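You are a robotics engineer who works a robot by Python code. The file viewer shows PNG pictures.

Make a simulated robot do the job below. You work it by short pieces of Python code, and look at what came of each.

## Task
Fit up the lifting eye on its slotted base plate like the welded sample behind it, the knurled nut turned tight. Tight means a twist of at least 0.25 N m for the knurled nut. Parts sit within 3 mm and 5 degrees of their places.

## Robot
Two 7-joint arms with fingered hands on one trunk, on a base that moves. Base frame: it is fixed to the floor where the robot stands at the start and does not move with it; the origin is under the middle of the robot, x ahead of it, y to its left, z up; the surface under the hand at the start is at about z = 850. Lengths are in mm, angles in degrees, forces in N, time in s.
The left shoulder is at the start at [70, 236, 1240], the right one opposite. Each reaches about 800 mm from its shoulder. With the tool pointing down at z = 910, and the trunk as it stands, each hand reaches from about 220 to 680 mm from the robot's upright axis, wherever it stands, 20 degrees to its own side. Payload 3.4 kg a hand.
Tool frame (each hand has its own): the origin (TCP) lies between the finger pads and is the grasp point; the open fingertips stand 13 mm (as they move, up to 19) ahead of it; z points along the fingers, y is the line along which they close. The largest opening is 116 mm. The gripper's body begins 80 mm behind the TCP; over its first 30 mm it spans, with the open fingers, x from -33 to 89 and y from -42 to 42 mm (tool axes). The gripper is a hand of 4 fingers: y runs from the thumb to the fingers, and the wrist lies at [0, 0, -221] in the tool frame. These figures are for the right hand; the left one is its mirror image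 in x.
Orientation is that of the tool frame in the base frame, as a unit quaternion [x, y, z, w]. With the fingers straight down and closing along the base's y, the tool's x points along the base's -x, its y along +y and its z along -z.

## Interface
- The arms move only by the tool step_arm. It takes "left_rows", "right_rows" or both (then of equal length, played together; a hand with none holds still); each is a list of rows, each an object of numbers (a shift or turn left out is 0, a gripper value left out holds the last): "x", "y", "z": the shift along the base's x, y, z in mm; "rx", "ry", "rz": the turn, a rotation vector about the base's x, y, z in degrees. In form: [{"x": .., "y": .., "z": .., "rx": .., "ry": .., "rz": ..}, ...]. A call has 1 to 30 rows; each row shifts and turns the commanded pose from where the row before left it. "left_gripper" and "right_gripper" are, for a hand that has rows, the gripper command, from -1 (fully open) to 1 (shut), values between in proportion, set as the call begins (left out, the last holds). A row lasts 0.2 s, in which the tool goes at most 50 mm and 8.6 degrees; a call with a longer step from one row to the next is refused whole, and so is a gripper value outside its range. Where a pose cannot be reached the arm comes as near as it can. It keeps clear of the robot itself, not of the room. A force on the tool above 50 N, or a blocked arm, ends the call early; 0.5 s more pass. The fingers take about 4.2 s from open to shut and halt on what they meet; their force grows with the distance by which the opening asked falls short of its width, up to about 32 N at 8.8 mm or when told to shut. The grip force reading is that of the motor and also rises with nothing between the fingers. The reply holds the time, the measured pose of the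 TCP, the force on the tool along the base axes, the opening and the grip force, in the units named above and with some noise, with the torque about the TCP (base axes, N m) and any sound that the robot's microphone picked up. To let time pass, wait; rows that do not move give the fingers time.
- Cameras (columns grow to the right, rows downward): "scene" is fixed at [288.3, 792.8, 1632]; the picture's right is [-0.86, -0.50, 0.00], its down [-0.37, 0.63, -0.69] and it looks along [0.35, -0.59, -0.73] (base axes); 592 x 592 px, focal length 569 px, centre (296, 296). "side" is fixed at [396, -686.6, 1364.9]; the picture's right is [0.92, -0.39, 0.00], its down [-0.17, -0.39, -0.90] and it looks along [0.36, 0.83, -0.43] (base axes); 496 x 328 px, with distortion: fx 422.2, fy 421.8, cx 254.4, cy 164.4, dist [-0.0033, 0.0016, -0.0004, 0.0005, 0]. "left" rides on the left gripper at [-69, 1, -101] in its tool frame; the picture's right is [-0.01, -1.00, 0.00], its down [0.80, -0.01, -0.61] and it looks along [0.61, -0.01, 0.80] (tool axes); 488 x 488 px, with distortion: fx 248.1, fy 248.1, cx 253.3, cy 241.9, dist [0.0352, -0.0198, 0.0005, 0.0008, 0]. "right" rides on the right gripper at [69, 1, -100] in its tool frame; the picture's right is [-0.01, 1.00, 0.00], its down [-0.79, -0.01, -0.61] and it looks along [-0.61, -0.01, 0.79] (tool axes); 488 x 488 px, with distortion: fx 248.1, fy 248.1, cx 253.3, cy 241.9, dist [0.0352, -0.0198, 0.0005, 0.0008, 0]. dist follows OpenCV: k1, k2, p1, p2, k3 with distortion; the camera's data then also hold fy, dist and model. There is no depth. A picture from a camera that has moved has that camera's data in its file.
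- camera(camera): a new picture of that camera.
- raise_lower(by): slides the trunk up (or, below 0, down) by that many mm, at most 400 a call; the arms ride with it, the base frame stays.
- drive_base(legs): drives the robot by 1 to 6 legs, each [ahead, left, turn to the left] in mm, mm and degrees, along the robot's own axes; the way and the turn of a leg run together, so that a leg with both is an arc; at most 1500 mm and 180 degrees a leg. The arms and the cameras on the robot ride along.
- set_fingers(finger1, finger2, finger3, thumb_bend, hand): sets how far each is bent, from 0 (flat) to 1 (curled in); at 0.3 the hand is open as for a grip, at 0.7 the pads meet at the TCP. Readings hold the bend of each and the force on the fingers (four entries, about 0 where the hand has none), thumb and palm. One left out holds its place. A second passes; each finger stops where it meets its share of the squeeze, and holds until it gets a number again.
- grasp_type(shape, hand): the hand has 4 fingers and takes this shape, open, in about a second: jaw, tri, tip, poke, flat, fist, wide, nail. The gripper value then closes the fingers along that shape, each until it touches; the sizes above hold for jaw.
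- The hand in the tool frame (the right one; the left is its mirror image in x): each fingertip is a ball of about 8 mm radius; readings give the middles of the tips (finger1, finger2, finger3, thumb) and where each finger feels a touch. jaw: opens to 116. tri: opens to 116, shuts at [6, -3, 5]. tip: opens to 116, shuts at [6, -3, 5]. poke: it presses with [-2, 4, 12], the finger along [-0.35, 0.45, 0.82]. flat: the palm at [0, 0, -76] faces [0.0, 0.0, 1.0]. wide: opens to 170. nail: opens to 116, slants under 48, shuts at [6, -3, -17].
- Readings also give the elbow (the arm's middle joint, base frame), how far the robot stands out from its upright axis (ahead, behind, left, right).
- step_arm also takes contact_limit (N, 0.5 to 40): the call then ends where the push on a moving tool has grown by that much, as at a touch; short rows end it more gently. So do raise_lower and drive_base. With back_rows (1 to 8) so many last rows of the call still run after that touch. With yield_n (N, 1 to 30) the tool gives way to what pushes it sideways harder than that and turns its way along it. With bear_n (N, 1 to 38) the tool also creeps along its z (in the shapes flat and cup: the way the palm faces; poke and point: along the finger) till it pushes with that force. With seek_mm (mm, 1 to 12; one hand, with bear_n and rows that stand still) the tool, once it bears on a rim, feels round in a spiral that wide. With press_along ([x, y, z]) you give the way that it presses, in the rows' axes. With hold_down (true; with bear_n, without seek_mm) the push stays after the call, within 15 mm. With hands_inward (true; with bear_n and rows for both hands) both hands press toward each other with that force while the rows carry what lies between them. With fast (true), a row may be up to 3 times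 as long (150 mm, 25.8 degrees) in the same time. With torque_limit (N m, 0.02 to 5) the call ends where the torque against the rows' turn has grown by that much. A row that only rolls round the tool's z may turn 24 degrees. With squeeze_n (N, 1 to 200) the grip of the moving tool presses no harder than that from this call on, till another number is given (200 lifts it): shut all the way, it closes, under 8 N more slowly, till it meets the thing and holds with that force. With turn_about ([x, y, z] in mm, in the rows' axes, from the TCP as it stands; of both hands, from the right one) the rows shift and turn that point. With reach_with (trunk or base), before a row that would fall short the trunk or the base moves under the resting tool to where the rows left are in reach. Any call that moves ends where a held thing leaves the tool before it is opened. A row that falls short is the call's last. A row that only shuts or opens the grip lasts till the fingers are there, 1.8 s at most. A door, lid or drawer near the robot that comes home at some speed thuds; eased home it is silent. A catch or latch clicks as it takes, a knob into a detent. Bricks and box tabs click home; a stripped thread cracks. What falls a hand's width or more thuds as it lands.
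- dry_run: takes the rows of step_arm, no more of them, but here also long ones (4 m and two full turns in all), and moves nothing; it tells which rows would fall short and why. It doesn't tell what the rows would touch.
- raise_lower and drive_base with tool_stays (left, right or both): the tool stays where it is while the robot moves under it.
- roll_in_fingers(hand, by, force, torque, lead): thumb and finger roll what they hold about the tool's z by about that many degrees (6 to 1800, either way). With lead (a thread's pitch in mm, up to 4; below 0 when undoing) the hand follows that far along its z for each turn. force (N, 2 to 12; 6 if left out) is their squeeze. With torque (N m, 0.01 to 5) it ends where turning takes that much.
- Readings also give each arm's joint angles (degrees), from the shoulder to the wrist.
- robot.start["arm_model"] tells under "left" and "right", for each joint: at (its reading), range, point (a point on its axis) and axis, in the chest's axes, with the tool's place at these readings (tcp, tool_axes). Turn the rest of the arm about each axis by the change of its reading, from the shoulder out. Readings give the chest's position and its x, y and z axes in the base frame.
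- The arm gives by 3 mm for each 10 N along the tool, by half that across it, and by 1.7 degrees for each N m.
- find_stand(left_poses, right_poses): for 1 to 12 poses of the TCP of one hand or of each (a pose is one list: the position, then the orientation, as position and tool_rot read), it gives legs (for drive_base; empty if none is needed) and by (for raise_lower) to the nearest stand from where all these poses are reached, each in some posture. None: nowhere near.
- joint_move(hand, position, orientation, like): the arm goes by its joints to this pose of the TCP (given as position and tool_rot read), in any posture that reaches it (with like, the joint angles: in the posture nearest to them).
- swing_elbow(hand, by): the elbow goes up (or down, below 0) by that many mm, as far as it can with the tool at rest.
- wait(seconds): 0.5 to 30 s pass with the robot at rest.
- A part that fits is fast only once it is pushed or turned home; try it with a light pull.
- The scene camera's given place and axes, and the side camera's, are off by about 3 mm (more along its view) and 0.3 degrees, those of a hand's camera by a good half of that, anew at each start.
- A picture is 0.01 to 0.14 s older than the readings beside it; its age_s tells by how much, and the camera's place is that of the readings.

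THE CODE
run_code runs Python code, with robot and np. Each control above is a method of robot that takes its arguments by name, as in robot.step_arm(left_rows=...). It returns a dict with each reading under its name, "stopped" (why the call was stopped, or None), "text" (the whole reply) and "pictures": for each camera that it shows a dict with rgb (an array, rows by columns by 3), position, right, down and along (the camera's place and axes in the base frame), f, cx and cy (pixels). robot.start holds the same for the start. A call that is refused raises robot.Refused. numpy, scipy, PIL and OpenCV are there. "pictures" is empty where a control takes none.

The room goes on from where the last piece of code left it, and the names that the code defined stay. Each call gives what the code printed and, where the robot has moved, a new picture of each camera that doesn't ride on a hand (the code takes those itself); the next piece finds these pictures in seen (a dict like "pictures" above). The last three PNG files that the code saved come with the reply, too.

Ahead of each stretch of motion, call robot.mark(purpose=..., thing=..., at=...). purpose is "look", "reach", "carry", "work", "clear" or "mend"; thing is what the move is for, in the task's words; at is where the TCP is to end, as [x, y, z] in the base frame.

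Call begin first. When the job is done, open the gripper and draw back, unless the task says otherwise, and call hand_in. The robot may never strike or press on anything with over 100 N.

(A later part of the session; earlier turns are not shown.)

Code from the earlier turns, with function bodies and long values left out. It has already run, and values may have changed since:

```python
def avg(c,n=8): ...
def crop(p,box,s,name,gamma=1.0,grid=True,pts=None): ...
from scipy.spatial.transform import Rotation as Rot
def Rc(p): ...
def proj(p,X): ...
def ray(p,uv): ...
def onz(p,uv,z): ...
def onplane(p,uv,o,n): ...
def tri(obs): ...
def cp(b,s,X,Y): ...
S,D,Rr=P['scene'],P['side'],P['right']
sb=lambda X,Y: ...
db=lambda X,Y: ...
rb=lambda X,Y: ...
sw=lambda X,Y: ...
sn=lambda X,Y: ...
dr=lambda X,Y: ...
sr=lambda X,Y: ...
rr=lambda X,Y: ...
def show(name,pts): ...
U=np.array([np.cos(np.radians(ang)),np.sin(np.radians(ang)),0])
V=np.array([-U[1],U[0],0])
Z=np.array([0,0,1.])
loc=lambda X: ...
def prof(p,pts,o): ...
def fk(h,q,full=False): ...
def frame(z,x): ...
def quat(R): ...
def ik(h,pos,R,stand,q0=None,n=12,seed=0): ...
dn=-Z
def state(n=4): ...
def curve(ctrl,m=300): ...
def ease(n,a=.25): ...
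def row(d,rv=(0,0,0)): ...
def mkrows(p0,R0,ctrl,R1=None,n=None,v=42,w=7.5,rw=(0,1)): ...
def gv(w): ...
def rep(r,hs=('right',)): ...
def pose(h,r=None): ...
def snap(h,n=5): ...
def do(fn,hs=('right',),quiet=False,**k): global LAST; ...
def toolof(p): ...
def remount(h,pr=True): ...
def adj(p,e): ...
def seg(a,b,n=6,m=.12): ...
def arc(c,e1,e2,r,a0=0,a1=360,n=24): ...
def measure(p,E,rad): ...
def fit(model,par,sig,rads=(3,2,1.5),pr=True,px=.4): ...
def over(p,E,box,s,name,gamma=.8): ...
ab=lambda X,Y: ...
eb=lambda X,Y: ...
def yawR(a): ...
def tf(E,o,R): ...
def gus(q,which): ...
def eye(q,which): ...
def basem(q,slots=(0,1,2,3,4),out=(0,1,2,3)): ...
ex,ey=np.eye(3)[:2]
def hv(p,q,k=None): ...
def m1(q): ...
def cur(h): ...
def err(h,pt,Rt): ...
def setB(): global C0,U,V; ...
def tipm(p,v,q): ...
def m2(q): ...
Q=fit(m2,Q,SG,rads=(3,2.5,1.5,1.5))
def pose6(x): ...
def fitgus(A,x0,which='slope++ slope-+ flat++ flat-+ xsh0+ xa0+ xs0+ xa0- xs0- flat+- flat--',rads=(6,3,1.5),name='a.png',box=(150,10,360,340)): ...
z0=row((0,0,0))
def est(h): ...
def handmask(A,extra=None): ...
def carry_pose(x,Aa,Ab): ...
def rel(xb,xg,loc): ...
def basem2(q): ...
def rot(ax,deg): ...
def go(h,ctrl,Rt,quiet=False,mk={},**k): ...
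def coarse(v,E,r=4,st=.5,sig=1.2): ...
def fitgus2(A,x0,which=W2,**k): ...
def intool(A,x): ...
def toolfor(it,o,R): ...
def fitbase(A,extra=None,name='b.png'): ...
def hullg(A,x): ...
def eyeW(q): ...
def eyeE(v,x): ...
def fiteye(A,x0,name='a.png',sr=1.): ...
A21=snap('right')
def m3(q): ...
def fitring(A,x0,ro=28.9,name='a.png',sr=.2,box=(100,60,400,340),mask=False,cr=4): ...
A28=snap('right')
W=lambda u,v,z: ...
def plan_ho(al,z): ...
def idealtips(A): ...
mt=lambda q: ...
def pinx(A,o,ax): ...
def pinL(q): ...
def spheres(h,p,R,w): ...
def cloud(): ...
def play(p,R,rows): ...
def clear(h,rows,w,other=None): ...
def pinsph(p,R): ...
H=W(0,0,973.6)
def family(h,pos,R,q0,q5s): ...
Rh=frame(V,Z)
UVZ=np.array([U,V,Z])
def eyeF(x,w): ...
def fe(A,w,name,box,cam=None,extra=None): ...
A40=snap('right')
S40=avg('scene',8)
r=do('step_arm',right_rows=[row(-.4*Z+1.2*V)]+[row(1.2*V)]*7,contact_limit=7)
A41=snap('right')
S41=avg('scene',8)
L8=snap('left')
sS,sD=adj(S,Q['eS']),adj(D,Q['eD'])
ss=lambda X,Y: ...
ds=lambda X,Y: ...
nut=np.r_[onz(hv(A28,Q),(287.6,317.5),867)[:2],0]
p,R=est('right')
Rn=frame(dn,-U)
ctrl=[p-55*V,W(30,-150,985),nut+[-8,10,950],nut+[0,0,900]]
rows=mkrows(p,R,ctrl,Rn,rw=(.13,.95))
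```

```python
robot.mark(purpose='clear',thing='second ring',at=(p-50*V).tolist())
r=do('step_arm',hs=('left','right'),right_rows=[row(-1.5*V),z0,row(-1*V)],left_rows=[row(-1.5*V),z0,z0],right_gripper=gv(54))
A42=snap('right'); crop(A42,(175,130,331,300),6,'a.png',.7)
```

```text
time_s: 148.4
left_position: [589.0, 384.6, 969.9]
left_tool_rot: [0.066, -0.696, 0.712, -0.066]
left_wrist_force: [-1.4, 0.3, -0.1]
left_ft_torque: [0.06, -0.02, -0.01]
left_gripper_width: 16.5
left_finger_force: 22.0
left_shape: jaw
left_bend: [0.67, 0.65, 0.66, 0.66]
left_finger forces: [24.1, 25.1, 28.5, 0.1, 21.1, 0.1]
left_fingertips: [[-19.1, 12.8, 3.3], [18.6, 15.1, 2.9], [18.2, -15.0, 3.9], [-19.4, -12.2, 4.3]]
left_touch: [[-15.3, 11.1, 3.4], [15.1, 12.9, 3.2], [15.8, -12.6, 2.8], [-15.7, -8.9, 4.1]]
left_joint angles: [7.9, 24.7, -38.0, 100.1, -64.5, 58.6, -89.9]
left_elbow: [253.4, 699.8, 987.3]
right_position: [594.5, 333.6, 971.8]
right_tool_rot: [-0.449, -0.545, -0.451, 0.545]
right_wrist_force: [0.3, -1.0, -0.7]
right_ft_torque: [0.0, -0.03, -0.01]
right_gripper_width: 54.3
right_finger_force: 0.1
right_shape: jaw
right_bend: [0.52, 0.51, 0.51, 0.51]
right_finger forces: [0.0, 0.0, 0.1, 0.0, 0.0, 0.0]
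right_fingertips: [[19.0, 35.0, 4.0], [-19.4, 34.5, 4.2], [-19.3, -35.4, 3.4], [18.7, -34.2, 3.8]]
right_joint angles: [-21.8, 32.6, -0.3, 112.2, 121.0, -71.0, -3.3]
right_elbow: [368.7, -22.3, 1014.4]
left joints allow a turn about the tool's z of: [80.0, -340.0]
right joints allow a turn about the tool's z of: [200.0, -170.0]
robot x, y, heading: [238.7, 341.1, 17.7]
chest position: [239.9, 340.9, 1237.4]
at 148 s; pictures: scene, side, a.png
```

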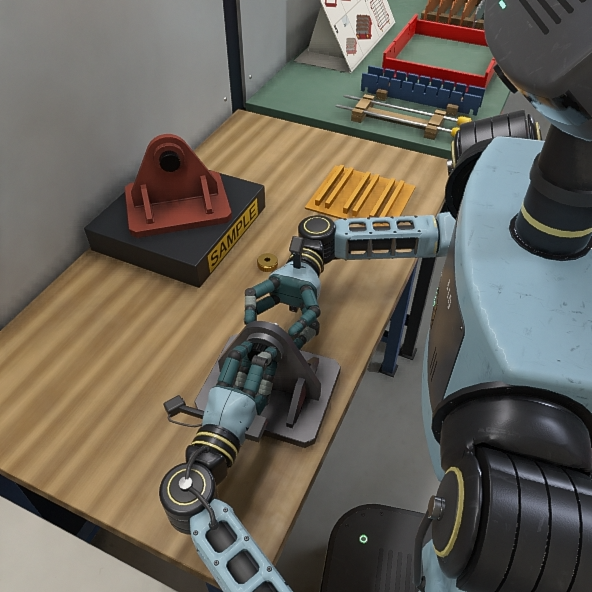

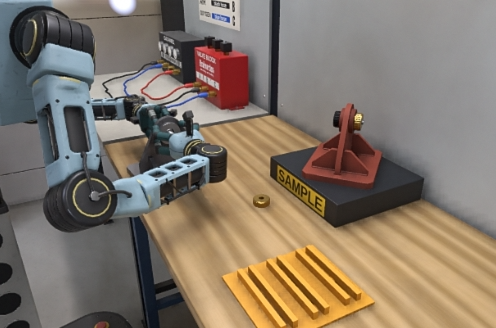

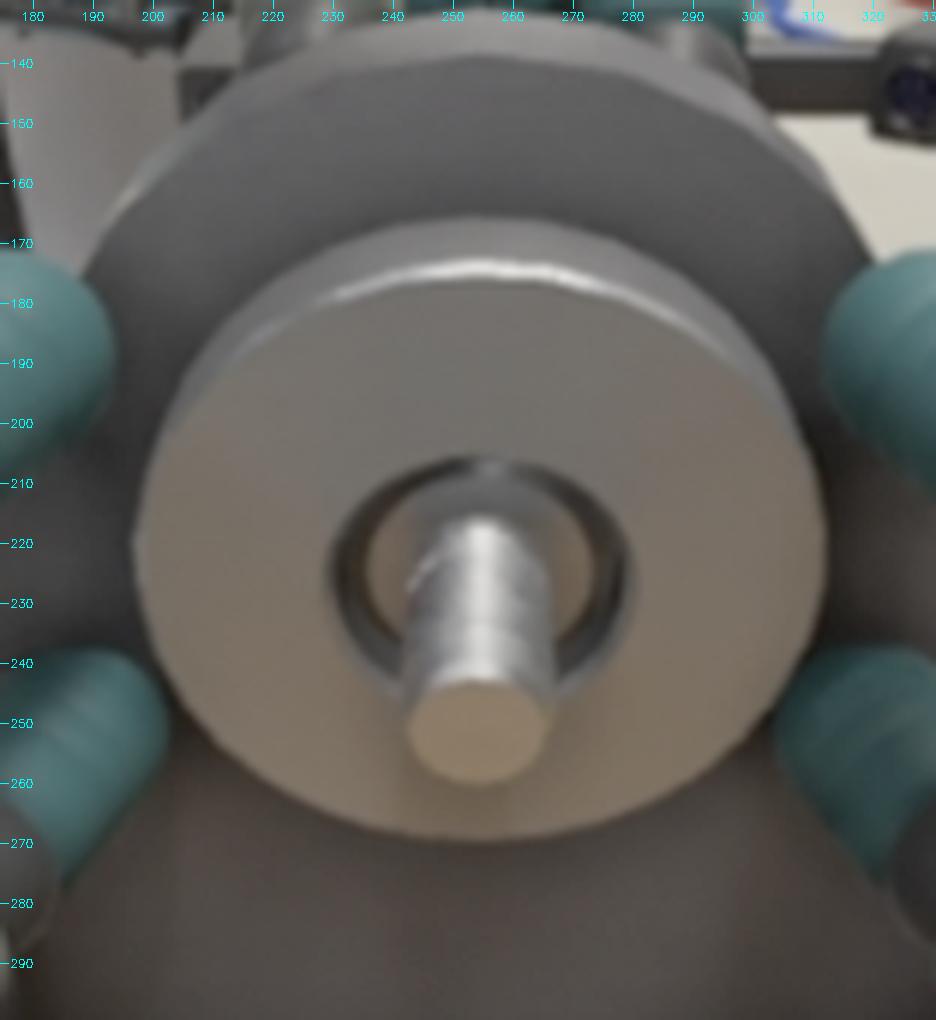

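```python
p,R=est('right'); Rn=frame(dn,rot(Z,30)@-U)
robot.mark(purpose='reach',thing='knurled nut',at=[float(nut[0]),float(nut[1]),867])
r=go('right',[p-55*V,W(30,-150,985),nut+[-8,10,950],nut+[0,0,900]],Rn,mk=dict(rw=(.11,.97),w=8.2))
print(r['left_position'],r['left_wrist_force'],r['left_finger forces'])
A43=snap('right')
def nutm(q): return tf(np.vstack([arc([0,0,0],ex,ey,q['rf'],0,360,40),arc([0,0,0],ex,ey,q['rh'],0,360,16)]),*pose6(q['x']))
crop(A43,(195,130,311,240),9,'a.png',.8,pts=[proj(hv(A43,Q),arc(nut+[0,0,z_],ex,ey,r_,0,359.9,40)[:,:3]) for z_,r_ in[(867,19),(867,5.5),(852,20)]])
crop(avg('side',6),(135,105,205,165),12,'b.png',.6)
```

```text
time_s: 154.4
right_position: [750.0, 108.5, 899.6]
right_tool_rot: [-0.35, 0.937, 0.001, -0.001]
right_wrist_force: [0.6, 0.4, 0.4]
right_ft_torque: [0.03, -0.02, -0.03]
right_gripper_width: 54.2
right_finger_force: 0.1
right_shape: jaw
right_bend: [0.51, 0.51, 0.51, 0.51]
right_finger forces: [0.0, 0.1, 0.0, 0.0, 0.1, 0.1]
right_fingertips: [[19.0, 35.0, 4.0], [-19.4, 34.5, 4.2], [-19.3, -35.4, 3.4], [18.7, -34.2, 3.8]]
right_joint angles: [24.0, 71.6, -35.0, 107.0, 71.1, -85.9, -86.1]
right_elbow: [514.9, -83.2, 1152.5]
right joints allow a turn about the tool's z of: [280.0, -80.0]
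robot x, y, heading: [238.8, 341.1, 17.7]
chest position: [240.5, 340.7, 1237.1]
rows 27 est [749.93 107.84 899.75] err [-0.15  0.67 -0.25] [0.04 0.15 0.13] None
[589.1, 384.5, 970.0] [-1.9, 1.0, -0.3] [24.3, 26.1, 28.9, 0.1, 22.6, 0.1]
at 154 s; pictures: scene, side, a.png, b.png
```

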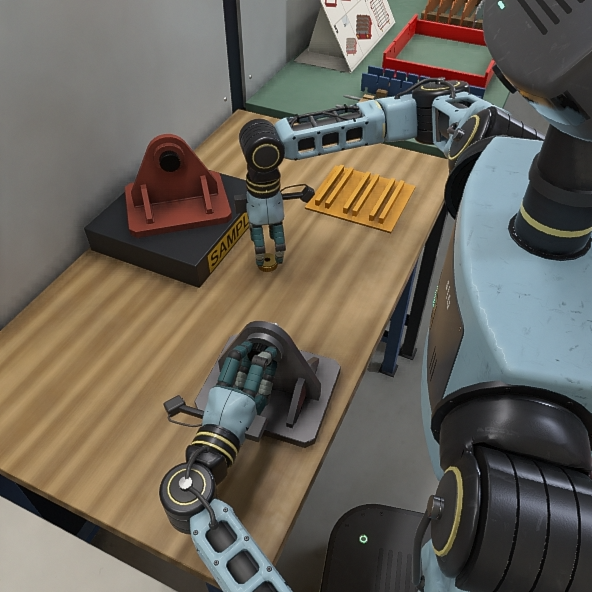

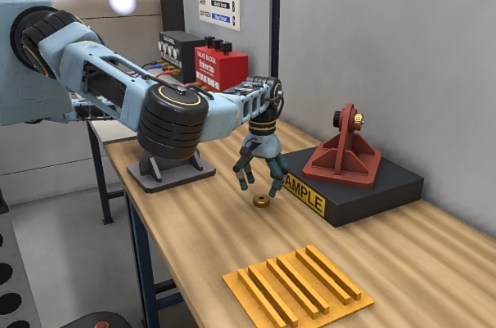

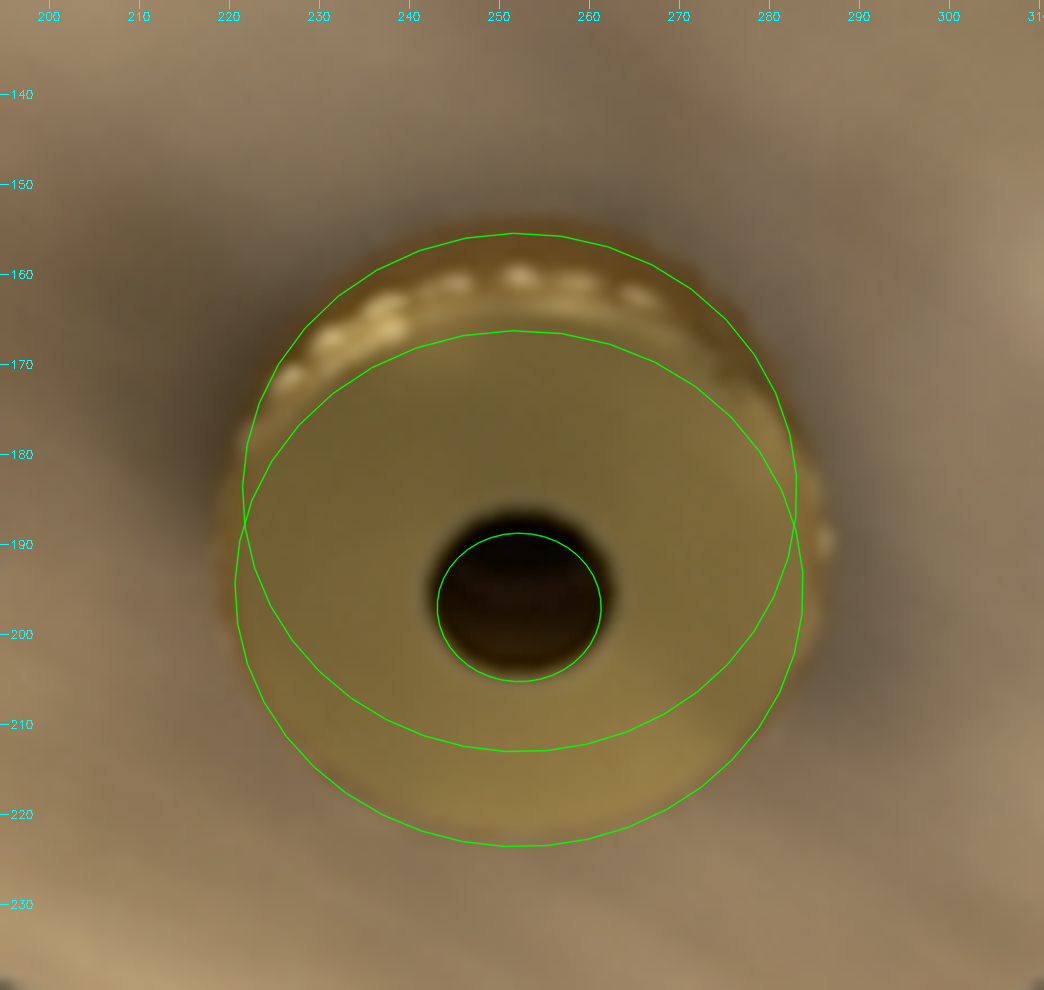

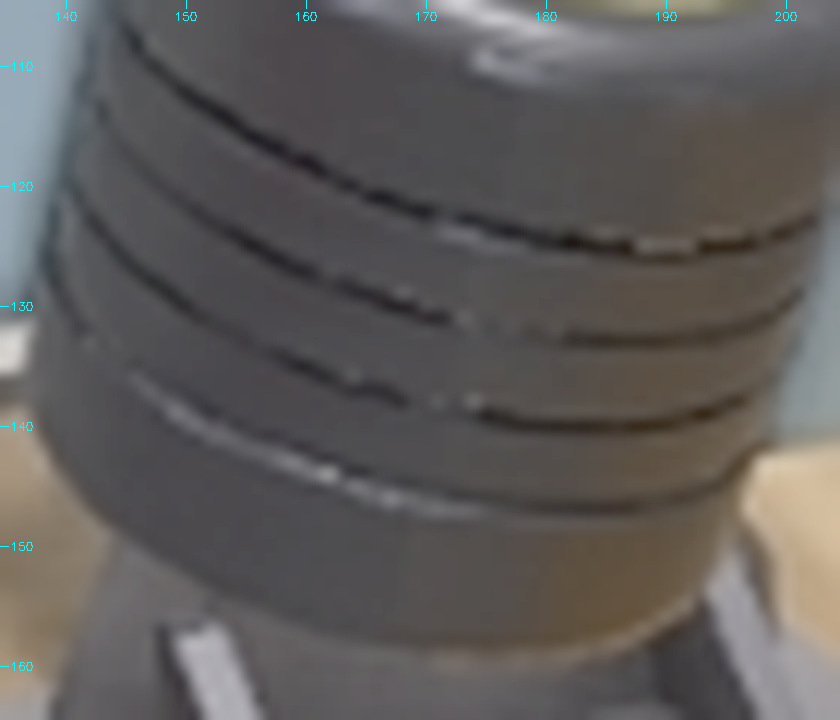

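```python
tp,tR=toolof(A43); c=onz(hv(A43,Q),(252.6,195.6),867.3); d=c-tp-.5*tR[:,0]; d[2]=0; print(d)
p,R=est('right'); tg=p+d; tg[2]=866.3
r=do('step_arm',right_rows=mkrows(p,R,[tg],None,n=5),right_gripper=gv(36),quiet=True); print(est('right')[0],r['right_finger forces'],r['right_wrist_force'])
r=do('step_arm',right_rows=[z0]*5,right_gripper=1,squeeze_n=18); print(r['left_finger forces'])
A44=snap('right'); tp,tR=toolof(A44); crop(A44,(185,160,321,280),7,'a.png',.8,pts=[proj(hv(A44,Q),arc(tp+tR[:,2]*z_,ex,ey,r_,0,359.9,40)[:,:3]) for z_,r_ in[(-1,19),(-1,6),(14.5,20.3)]])
```

```text
[-0.48 -0.27  0.  ]
[749.48 108.79 867.06] [0.1, 0.1, 0.0, 0.1, 0.1, 0.0] [-1.4, 0.2, 0.5]
time_s: 158.4
right_position: [750.4, 106.9, 866.7]
right_tool_rot: [-0.35, 0.937, 0.001, -0.001]
right_wrist_force: [-0.2, 0.5, 0.2]
right_mean force: [-0.02, 0.23, 0.16]
right_ft_torque: [0.0, 0.01, 0.03]
right_gripper_width: 20.8
right_finger_force: 12.6
right_shape: jaw
right_bend: [0.65, 0.65, 0.64, 0.63]
right_finger forces: [11.4, 9.5, 11.9, 0.1, 8.2, 0.1]
right_fingertips: [[18.8, 15.9, 4.3], [-19.1, 16.3, 4.0], [-18.9, -16.6, 4.3], [18.8, -16.0, 2.8]]
right_touch: [[14.5, 11.8, 3.2], [-15.5, 11.7, 3.9], [-15.0, -13.3, 3.8], [16.1, -12.6, 2.2]]
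right_joint angles: [21.9, 69.3, -37.0, 104.2, 67.9, -82.1, -86.9]
right_elbow: [514.8, -79.5, 1139.7]
right joints allow a turn about the tool's z of: [290.0, -80.0]
robot x, y, heading: [238.8, 341.1, 17.7]
chest position: [240.6, 340.7, 1237.1]
[24.1, 25.7, 29.0, 0.1, 22.5, 0.1]
at 158 s; pictures: scene, side, a.png
```

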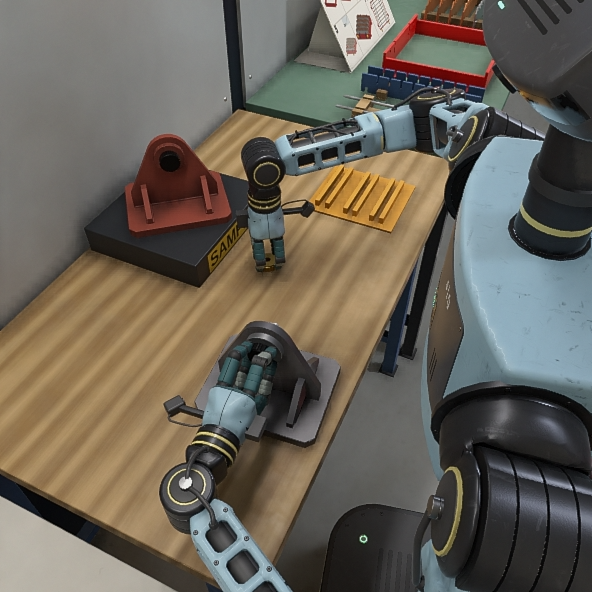

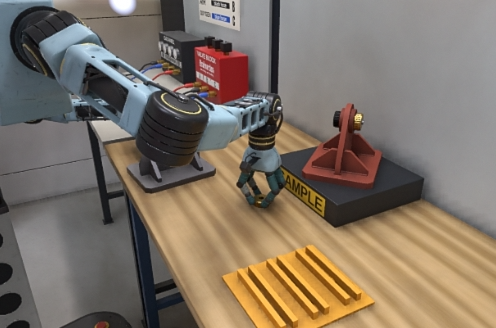

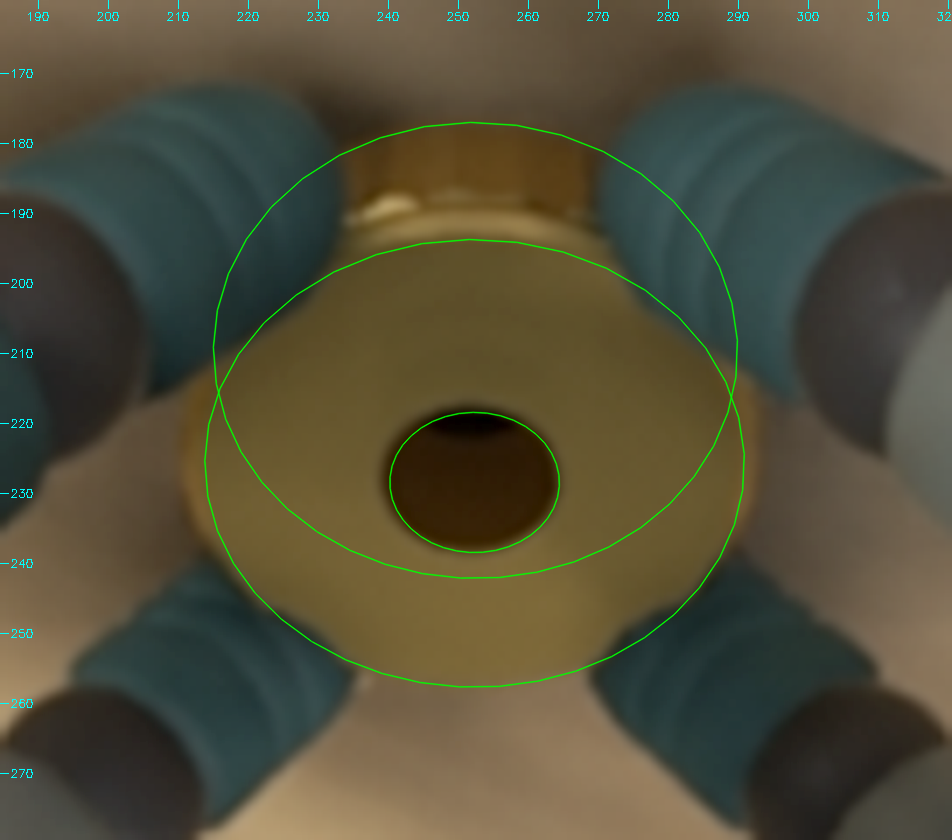

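```python
AX=H-.6*U-1.9*Z
Rroll=lambda a:rot(V,a)@Rh
p,R=est('right'); tg=AX-125*V
ctrl=[p+[0,0,45],W(70,-215,975),W(5,-150,978),tg]
rows=mkrows(p,R,ctrl,Rroll(-150),rw=(.12,1),w=8.2); print(len(rows),robot.dry_run(right_rows=rows)['text']); clear('right',rows,20)
rows2=rows+[row(70*V)]+[row((0,0,0),105*V)]*3
print(robot.dry_run(right_rows=rows2)['text'])
```

```text
18 every row is in reach
right fingertips at the last pose, as now bent (base frame): [[592.0, 233.0, 963.0], [611.0, 237.0, 996.0], [639.0, 242.0, 979.0], [619.0, 237.0, 947.0]]
right work [137 139 141 144 154 155 154 153 152 149 142 130 117 104  93  86  82  80] 
 bench [ 4 11 21 34 47 59 69 77 84 89 91 91 84 68 54 45 38 36] 
 other [999 999 999 999 999 999 999 999 999 999 999 999 999 999 999 999 999 999]
every row is in reach
right fingertips at the last pose, as now bent (base frame): [[591.0, 304.0, 949.0], [582.0, 302.0, 986.0], [613.0, 308.0, 994.0], [622.0, 309.0, 957.0]]
at 158 s; pictures: scene, side
```

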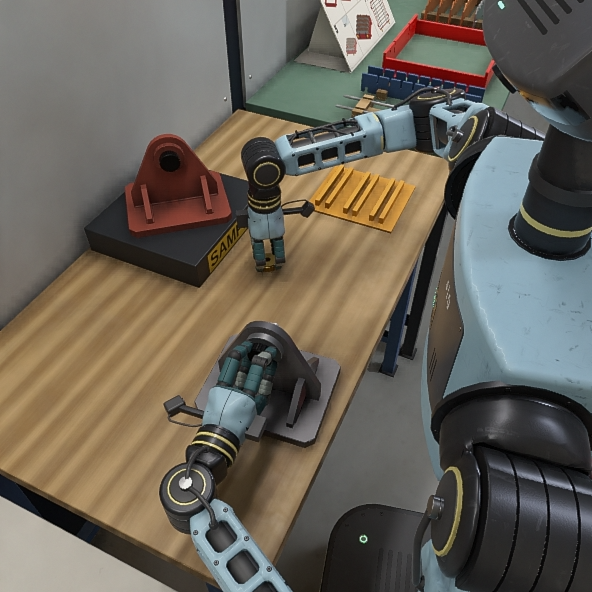

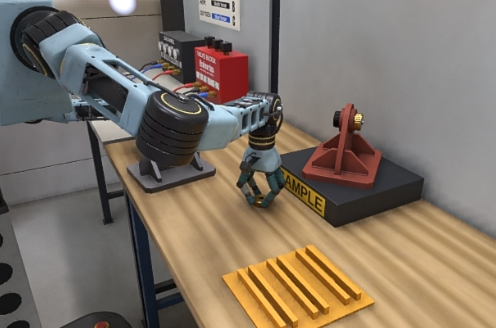

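```python
robot.mark(purpose='carry',thing="knurled nut to the pin's thread",at=(AX-55*V).tolist())
r=do('step_arm',right_rows=rows); print(r['left_position'],r['left_wrist_force'],r['left_finger forces'])
A45=snap('right',8); L9=snap('left'); p,R=est('right'); print(UVZ@(p-AX),np.degrees(UVZ@R[:,2]))
crop(A45,(185,100,321,280),6,'a.png',.8); crop(L9,(160,60,340,290),4,'b.png',.6)
```

```text
time_s: 163.1
right_position: [615.9, 232.9, 970.2]
right_tool_rot: [-0.407, 0.577, 0.645, 0.292]
right_wrist_force: [-0.6, -0.4, -1.9]
right_ft_torque: [-0.05, 0.01, -0.01]
right_gripper_width: 20.1
right_finger_force: 18.3
right_shape: jaw
right_bend: [0.65, 0.65, 0.64, 0.63]
right_finger forces: [18.4, 14.9, 18.5, 0.0, 15.3, 0.0]
right_fingertips: [[17.9, 15.1, 3.9], [-19.5, 15.5, 4.2], [-18.9, -16.6, 4.3], [18.8, -16.0, 2.8]]
right_touch: [[14.9, 11.3, 4.2], [-14.6, 11.9, 4.4], [-14.8, -13.2, 4.1], [14.3, -12.5, 3.6]]
right_joint angles: [-21.6, 24.0, 20.7, 103.4, 119.0, -95.7, -150.3]
right_elbow: [352.3, 3.6, 1000.8]
right joints allow a turn about the tool's z of: [350.0, -30.0]
robot x, y, heading: [238.8, 341.1, 17.7]
chest position: [240.0, 340.7, 1237.2]
[589.1, 384.6, 969.9] [-1.0, 0.5, 0.6] [24.1, 25.8, 29.3, 0.0, 22.4, 0.0]
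[   0.51 -125.49   -1.13] [-0.14 57.3   0.1 ]
at 163 s; pictures: scene, side, a.png, b.png
```

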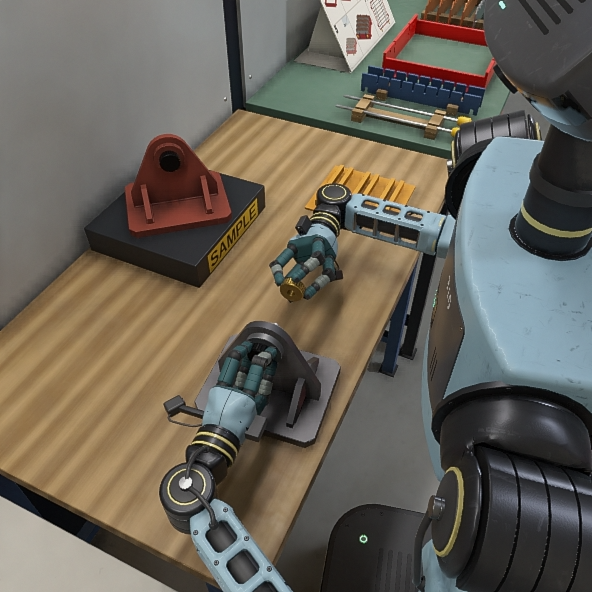

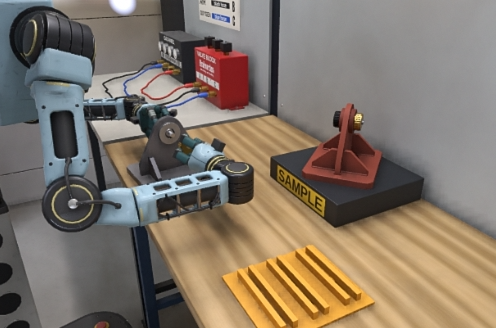

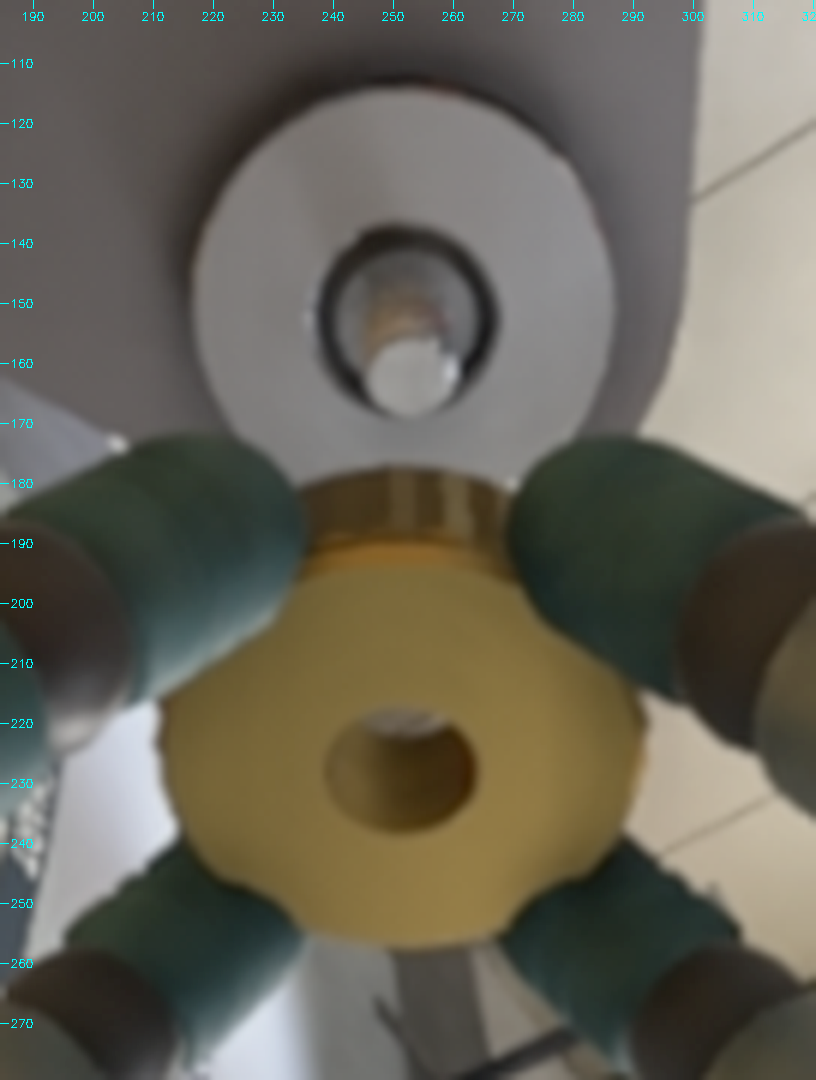

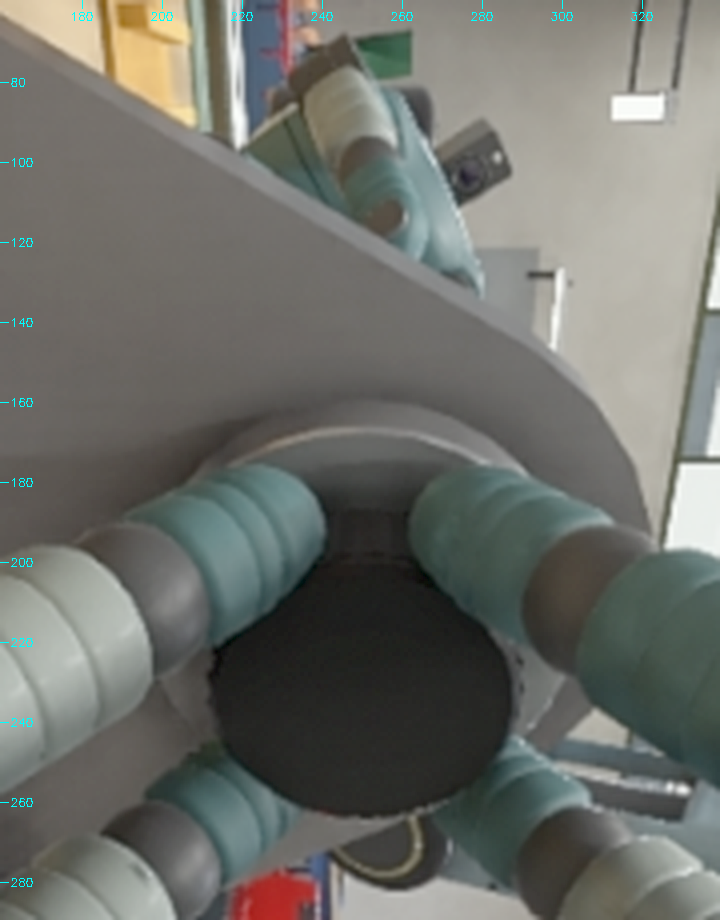

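```python
v=hv(A45,Q); tp,tR=toolof(A45)
T1,e1=tri([(v,(252.8,162.3)),(hv(A42,Q),(254.3,251.4)),(hv(A41,Q),(252.3,250.6))]); T2,e2=tri([(v,(252.6,152.4)),(hv(A42,Q),(254.5,225)),(hv(A41,Q),(253.2,224.2))])
print(UVZ@(T1-AX),e1,UVZ@(T2-AX),e2)
tip=onplane(v,(252.8,162.3),tp+86*tR[:,2],tR[:,2]); sh_=onplane(v,(252.6,152.4),tp+107.4*tR[:,2],tR[:,2]); nh=onplane(v,(251.5,228),tp-.7*tR[:,2],tR[:,2])
for w_ in(tip,sh_,nh): print(tR.T@(w_-tp),UVZ@(w_-tp))
x45=fitring(A45,np.r_[tp+106*tR[:,2],Rot.from_matrix(frame(-V,Z)).as_rotvec(degrees=True)],mask=True,sr=1,box=(185,100,321,280)); print(UVZ@(x45[:3]-tp))
```

```text
[ -0.6  -37.62  -1.95] [array([-0.7,  0.3]), array([-1.7, -0.8]), array([0.4, 0.5])] [ -0.47 -15.34  -2.41] [array([-0.9,  0.4]), array([-1.4, -0.6]), array([-0. ,  0.4])]
[ 1.88  0.02 86.  ] [-1.25 86.   -1.54]
[  2.47  -0.2  107.4 ] [ -1.42 107.4   -2.15]
[ 0.23 -0.4  -0.7 ] [ 0.23 -0.7  -0.4 ]
median res px 0.11384337703599615
  x [593.76 337.82 968.83  77.17 -64.16  76.81] +- [0.07 0.53 0.13 0.79 0.97 0.94]
  ri 12.73 +- 0.08
in tool [  2.13  -0.73 106.13] axis [0.4  0.26]
[ -0.79 106.13  -2.12]
at 163 s; pictures: a.png
```

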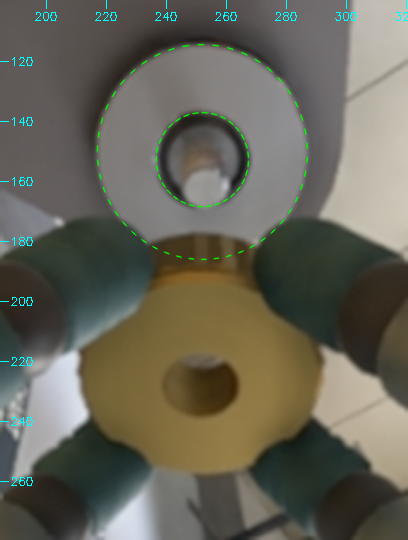

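```python
p,R=est('right'); c=-1.2*U-.8*Z
r=do('step_arm',right_rows=mkrows(p,R,[p+c+25*V,p+c+67*V],None,n=7),quiet=True); print(UVZ@(est('right')[0]-AX),r['right_wrist_force'])
A46=snap('right'); x46=fitring(A46,x45,mask=True,sr=.5,box=(165,100,341,280),name='b.png'); print(UVZ@(x46[:3]-toolof(A46)[0]))
crop(A46,(185,130,321,280),6,'a.png',.8); S46=avg('scene',6); crop(S46,(235,280,320,370),10,'c.png',.6)
```

```text
[ -1.55 -58.01  -1.37] [-0.6, 0.4, -2.0]
median res px 0.0
  x [593.11 338.6  968.03  77.18 -64.17  76.8 ] +- [0.1  1.   0.21 0.49 0.49 0.49]
  ri 12.63 +- 0.17
in tool [ 1.47 -1.56 39.68] axis [0.4  0.21]
[ 0.5  39.68 -2.03]
at 165 s; pictures: scene, side, b.png, a.png, c.png
```

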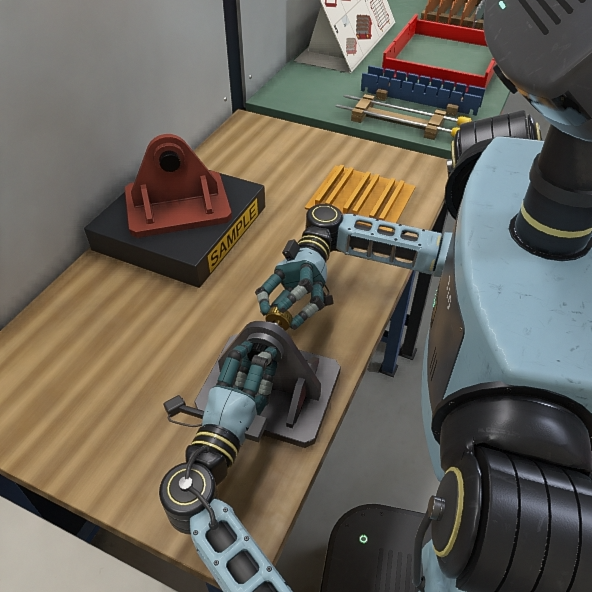

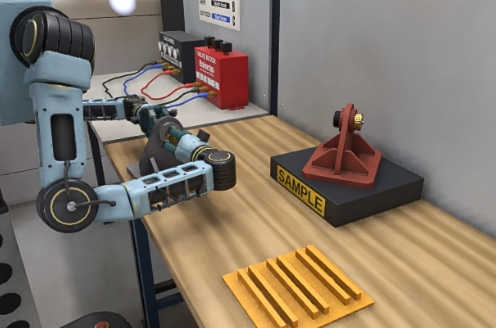

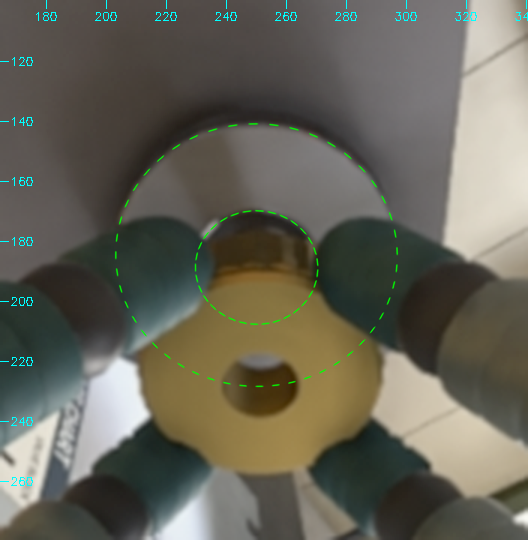

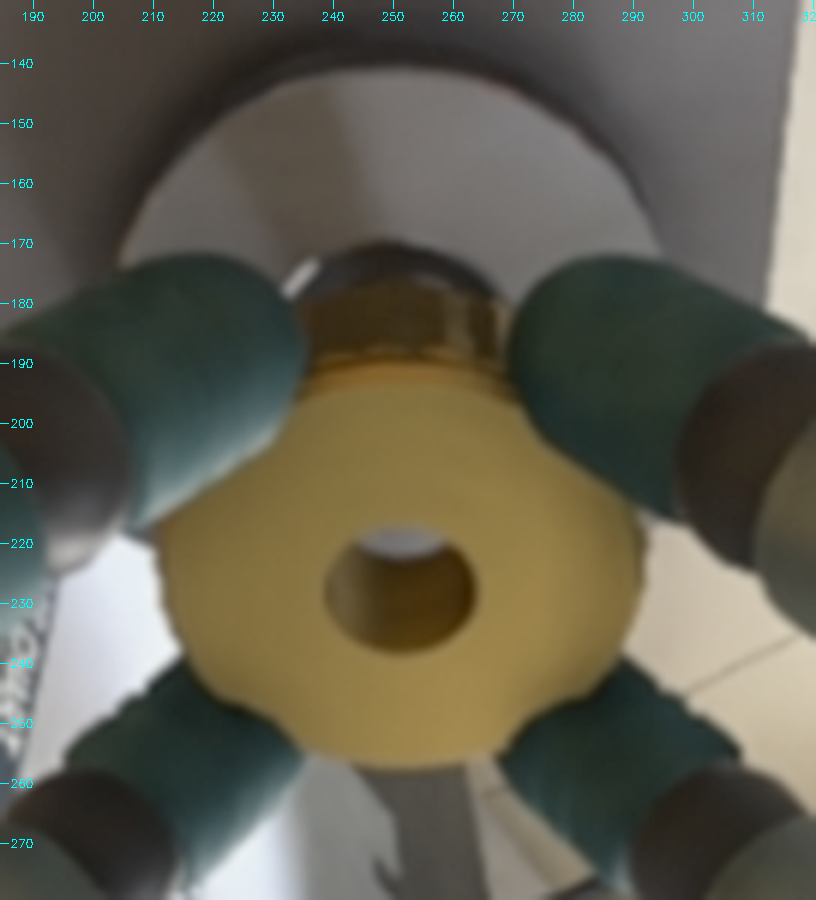

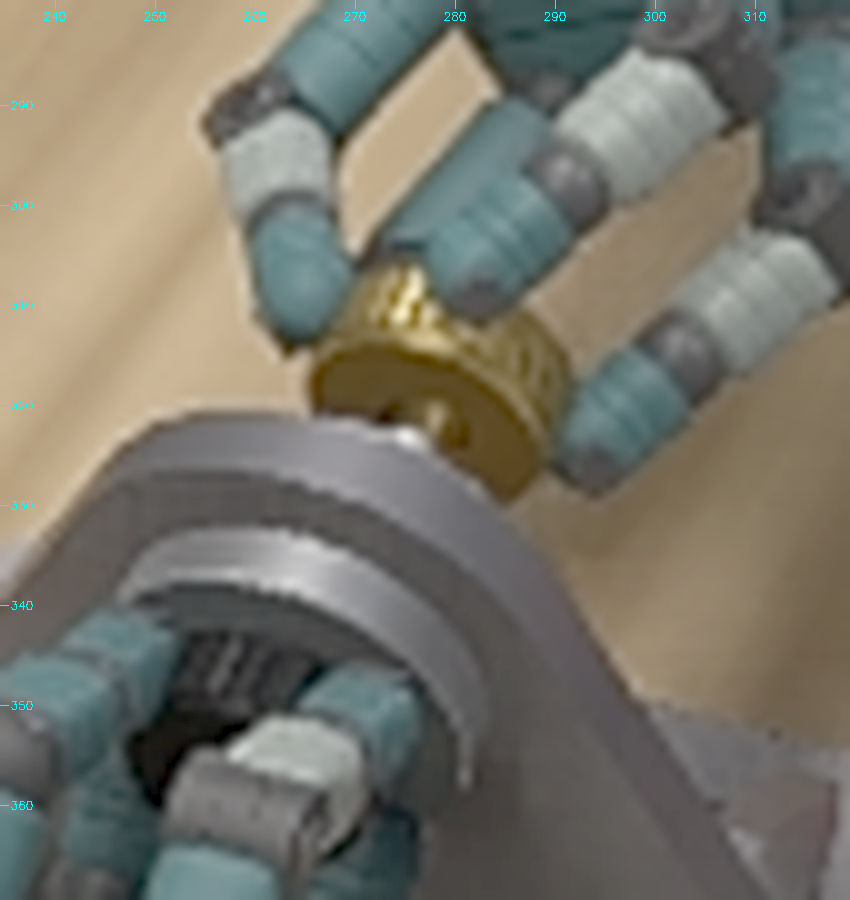

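```python
def st(r,tag=''):
    p,R=est('right'); pl,_=est('left'); f=np.array(r.get('right_mean force',r['right_wrist_force'])); fl=np.array(r.get('left_mean force',r['left_wrist_force']))
    a=np.degrees(np.arctan2(R[:,0]@U,R[:,0]@Z))
    print(tag,'t',r['time_s'],'R',UVZ@(p-AX),'roll %.1f'%a,'F',UVZ@f,'T',UVZ@r['right_ft_torque'],'w',r['right_gripper_width'],r['right_finger forces'],'| L',UVZ@(pl-AX),'F',UVZ@fl,'T',UVZ@r['left_ft_torque'],r['left_gripper_width'])
    for l in r['text'].split('\n'):
        if not l.startswith(('left','right','time_s','chest','stands','trunk','robot x')): print('   ',l)
    return a
r=do('step_arm',right_rows=[row(-.1*U-.6*Z+1.5*V)]+[row(1.2*V)]*8,contact_limit=4,quiet=True); st(r)
A47=snap('right'); x47=fitring(A47,x46,mask=True,sr=.5,box=(165,100,341,280),name='b.png'); print(UVZ@(x47[:3]-toolof(A47)[0]))
crop(A47,(185,130,321,280),6,'a.png',.8); S47=avg('scene',6); crop(S47,(235,280,320,370),10,'c.png',.6)
```

```text
t 167.5 R [ -1.61 -47.57  -2.24] roll -149.7 F [ 0.02 -0.41  1.9 ] T [ 0.04  0.   -0.03] w 19.6 [17.0, 17.0, 20.0, 0.0, 14.4, 0.0] | L [ 2.06 27.37 -1.06] F [-0.13  0.94 -0.2 ] T [ 0.11 -0.03 -0.03] 17.2
median res px 0.0
  x [594.1  338.86 968.31  77.55 -64.17  76.99] +- [0.11 0.52 0.18 0.57 0.48 0.5 ]
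  ri 13.52 +- 0.13
in tool [ 0.57 -1.44 29.6 ] axis [ 0.21 -0.16]
[ 0.93 29.61 -1.11]
at 167 s; pictures: scene, side, b.png, a.png, c.png
```

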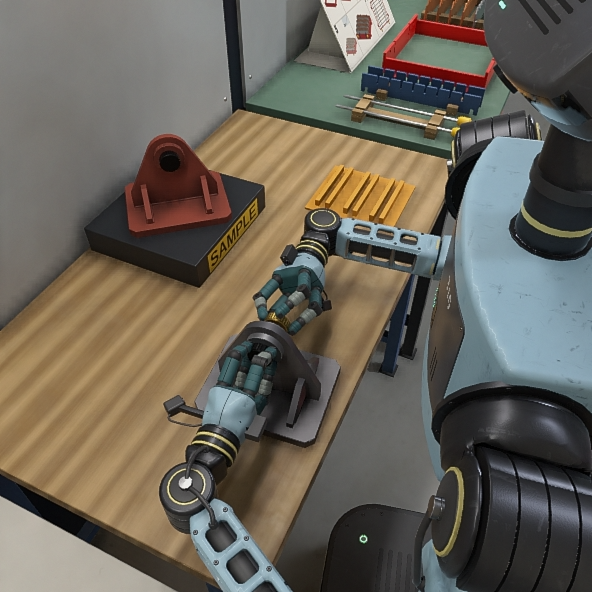

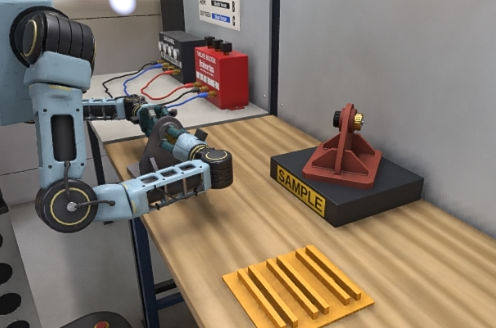

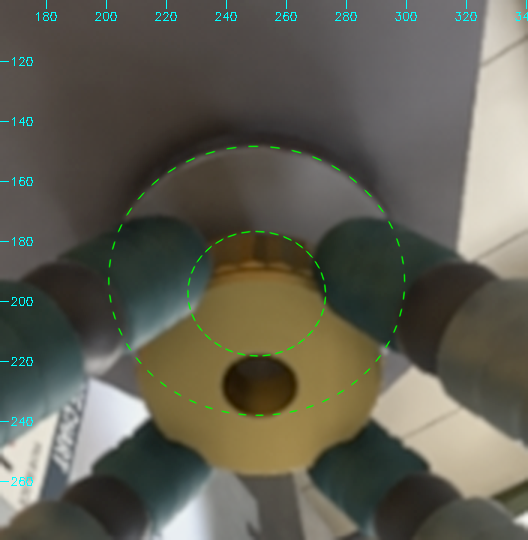

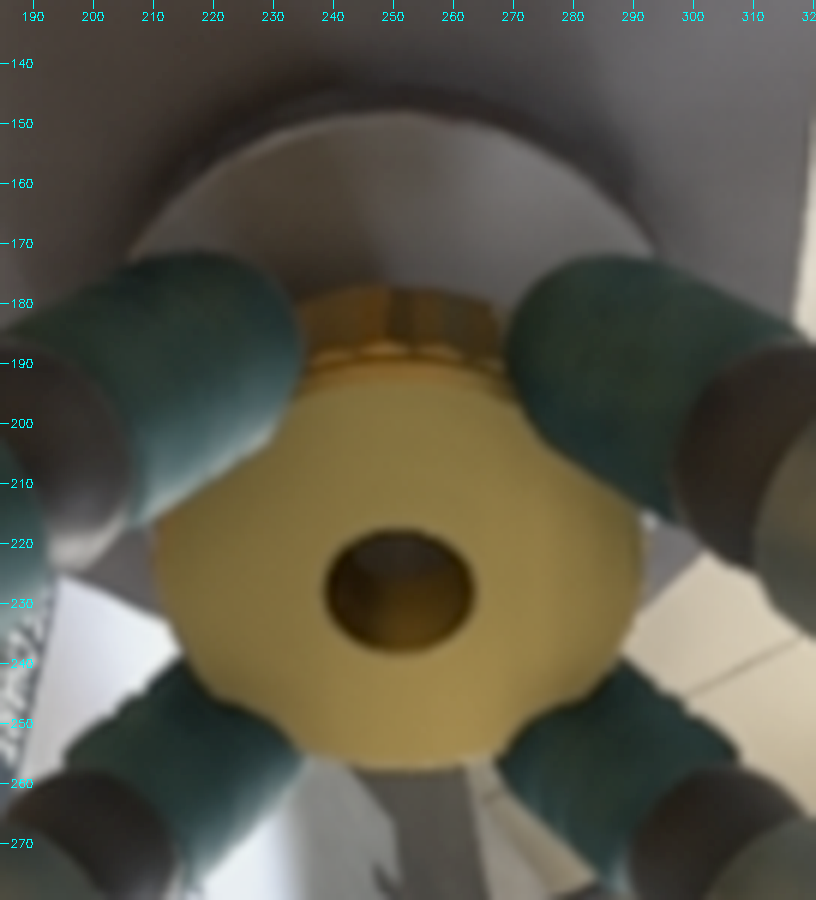

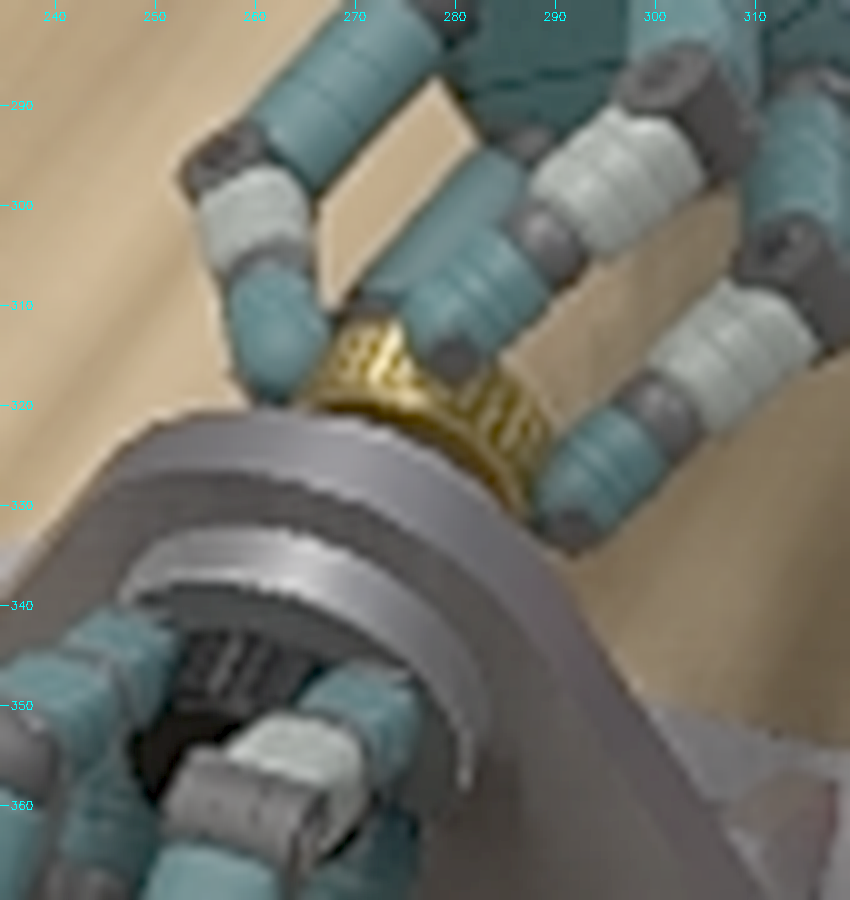

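```python
r=do('step_arm',right_rows=[row(.1*U+.7*Z+1*V)]+[row(1.2*V)]*6,contact_limit=3.5,quiet=True); st(r)
A48=snap('right'); x48=fitring(A48,x47,mask=True,sr=.5,box=(165,100,341,280),name='b.png'); print(UVZ@(x48[:3]-toolof(A48)[0]))
crop(A48,(185,130,321,280),6,'a.png',.6)
```

```text
t 169.5 R [ -0.73 -38.65  -0.54] roll -149.7 F [ 1.3  -2.28  0.2 ] T [-0.1   0.04 -0.07] w 19.6 [17.9, 16.5, 20.5, 0.0, 15.2, 0.0] | L [ 2.01 27.5  -1.1 ] F [-2.29  1.35  0.2 ] T [ 0.08 -0.01  0.05] 17.6
median res px 0.0
  x [594.98 342.74 965.83  77.53 -64.11  77.05] +- [0.18 0.66 0.3  0.46 0.49 0.49]
  ri 12.89 +- 0.17
in tool [ 3.47 -5.15 24.6 ] axis [ 0.25 -0.3 ]
[ 2.7  24.6  -5.58]
at 169 s; pictures: scene, side, b.png, a.png
```

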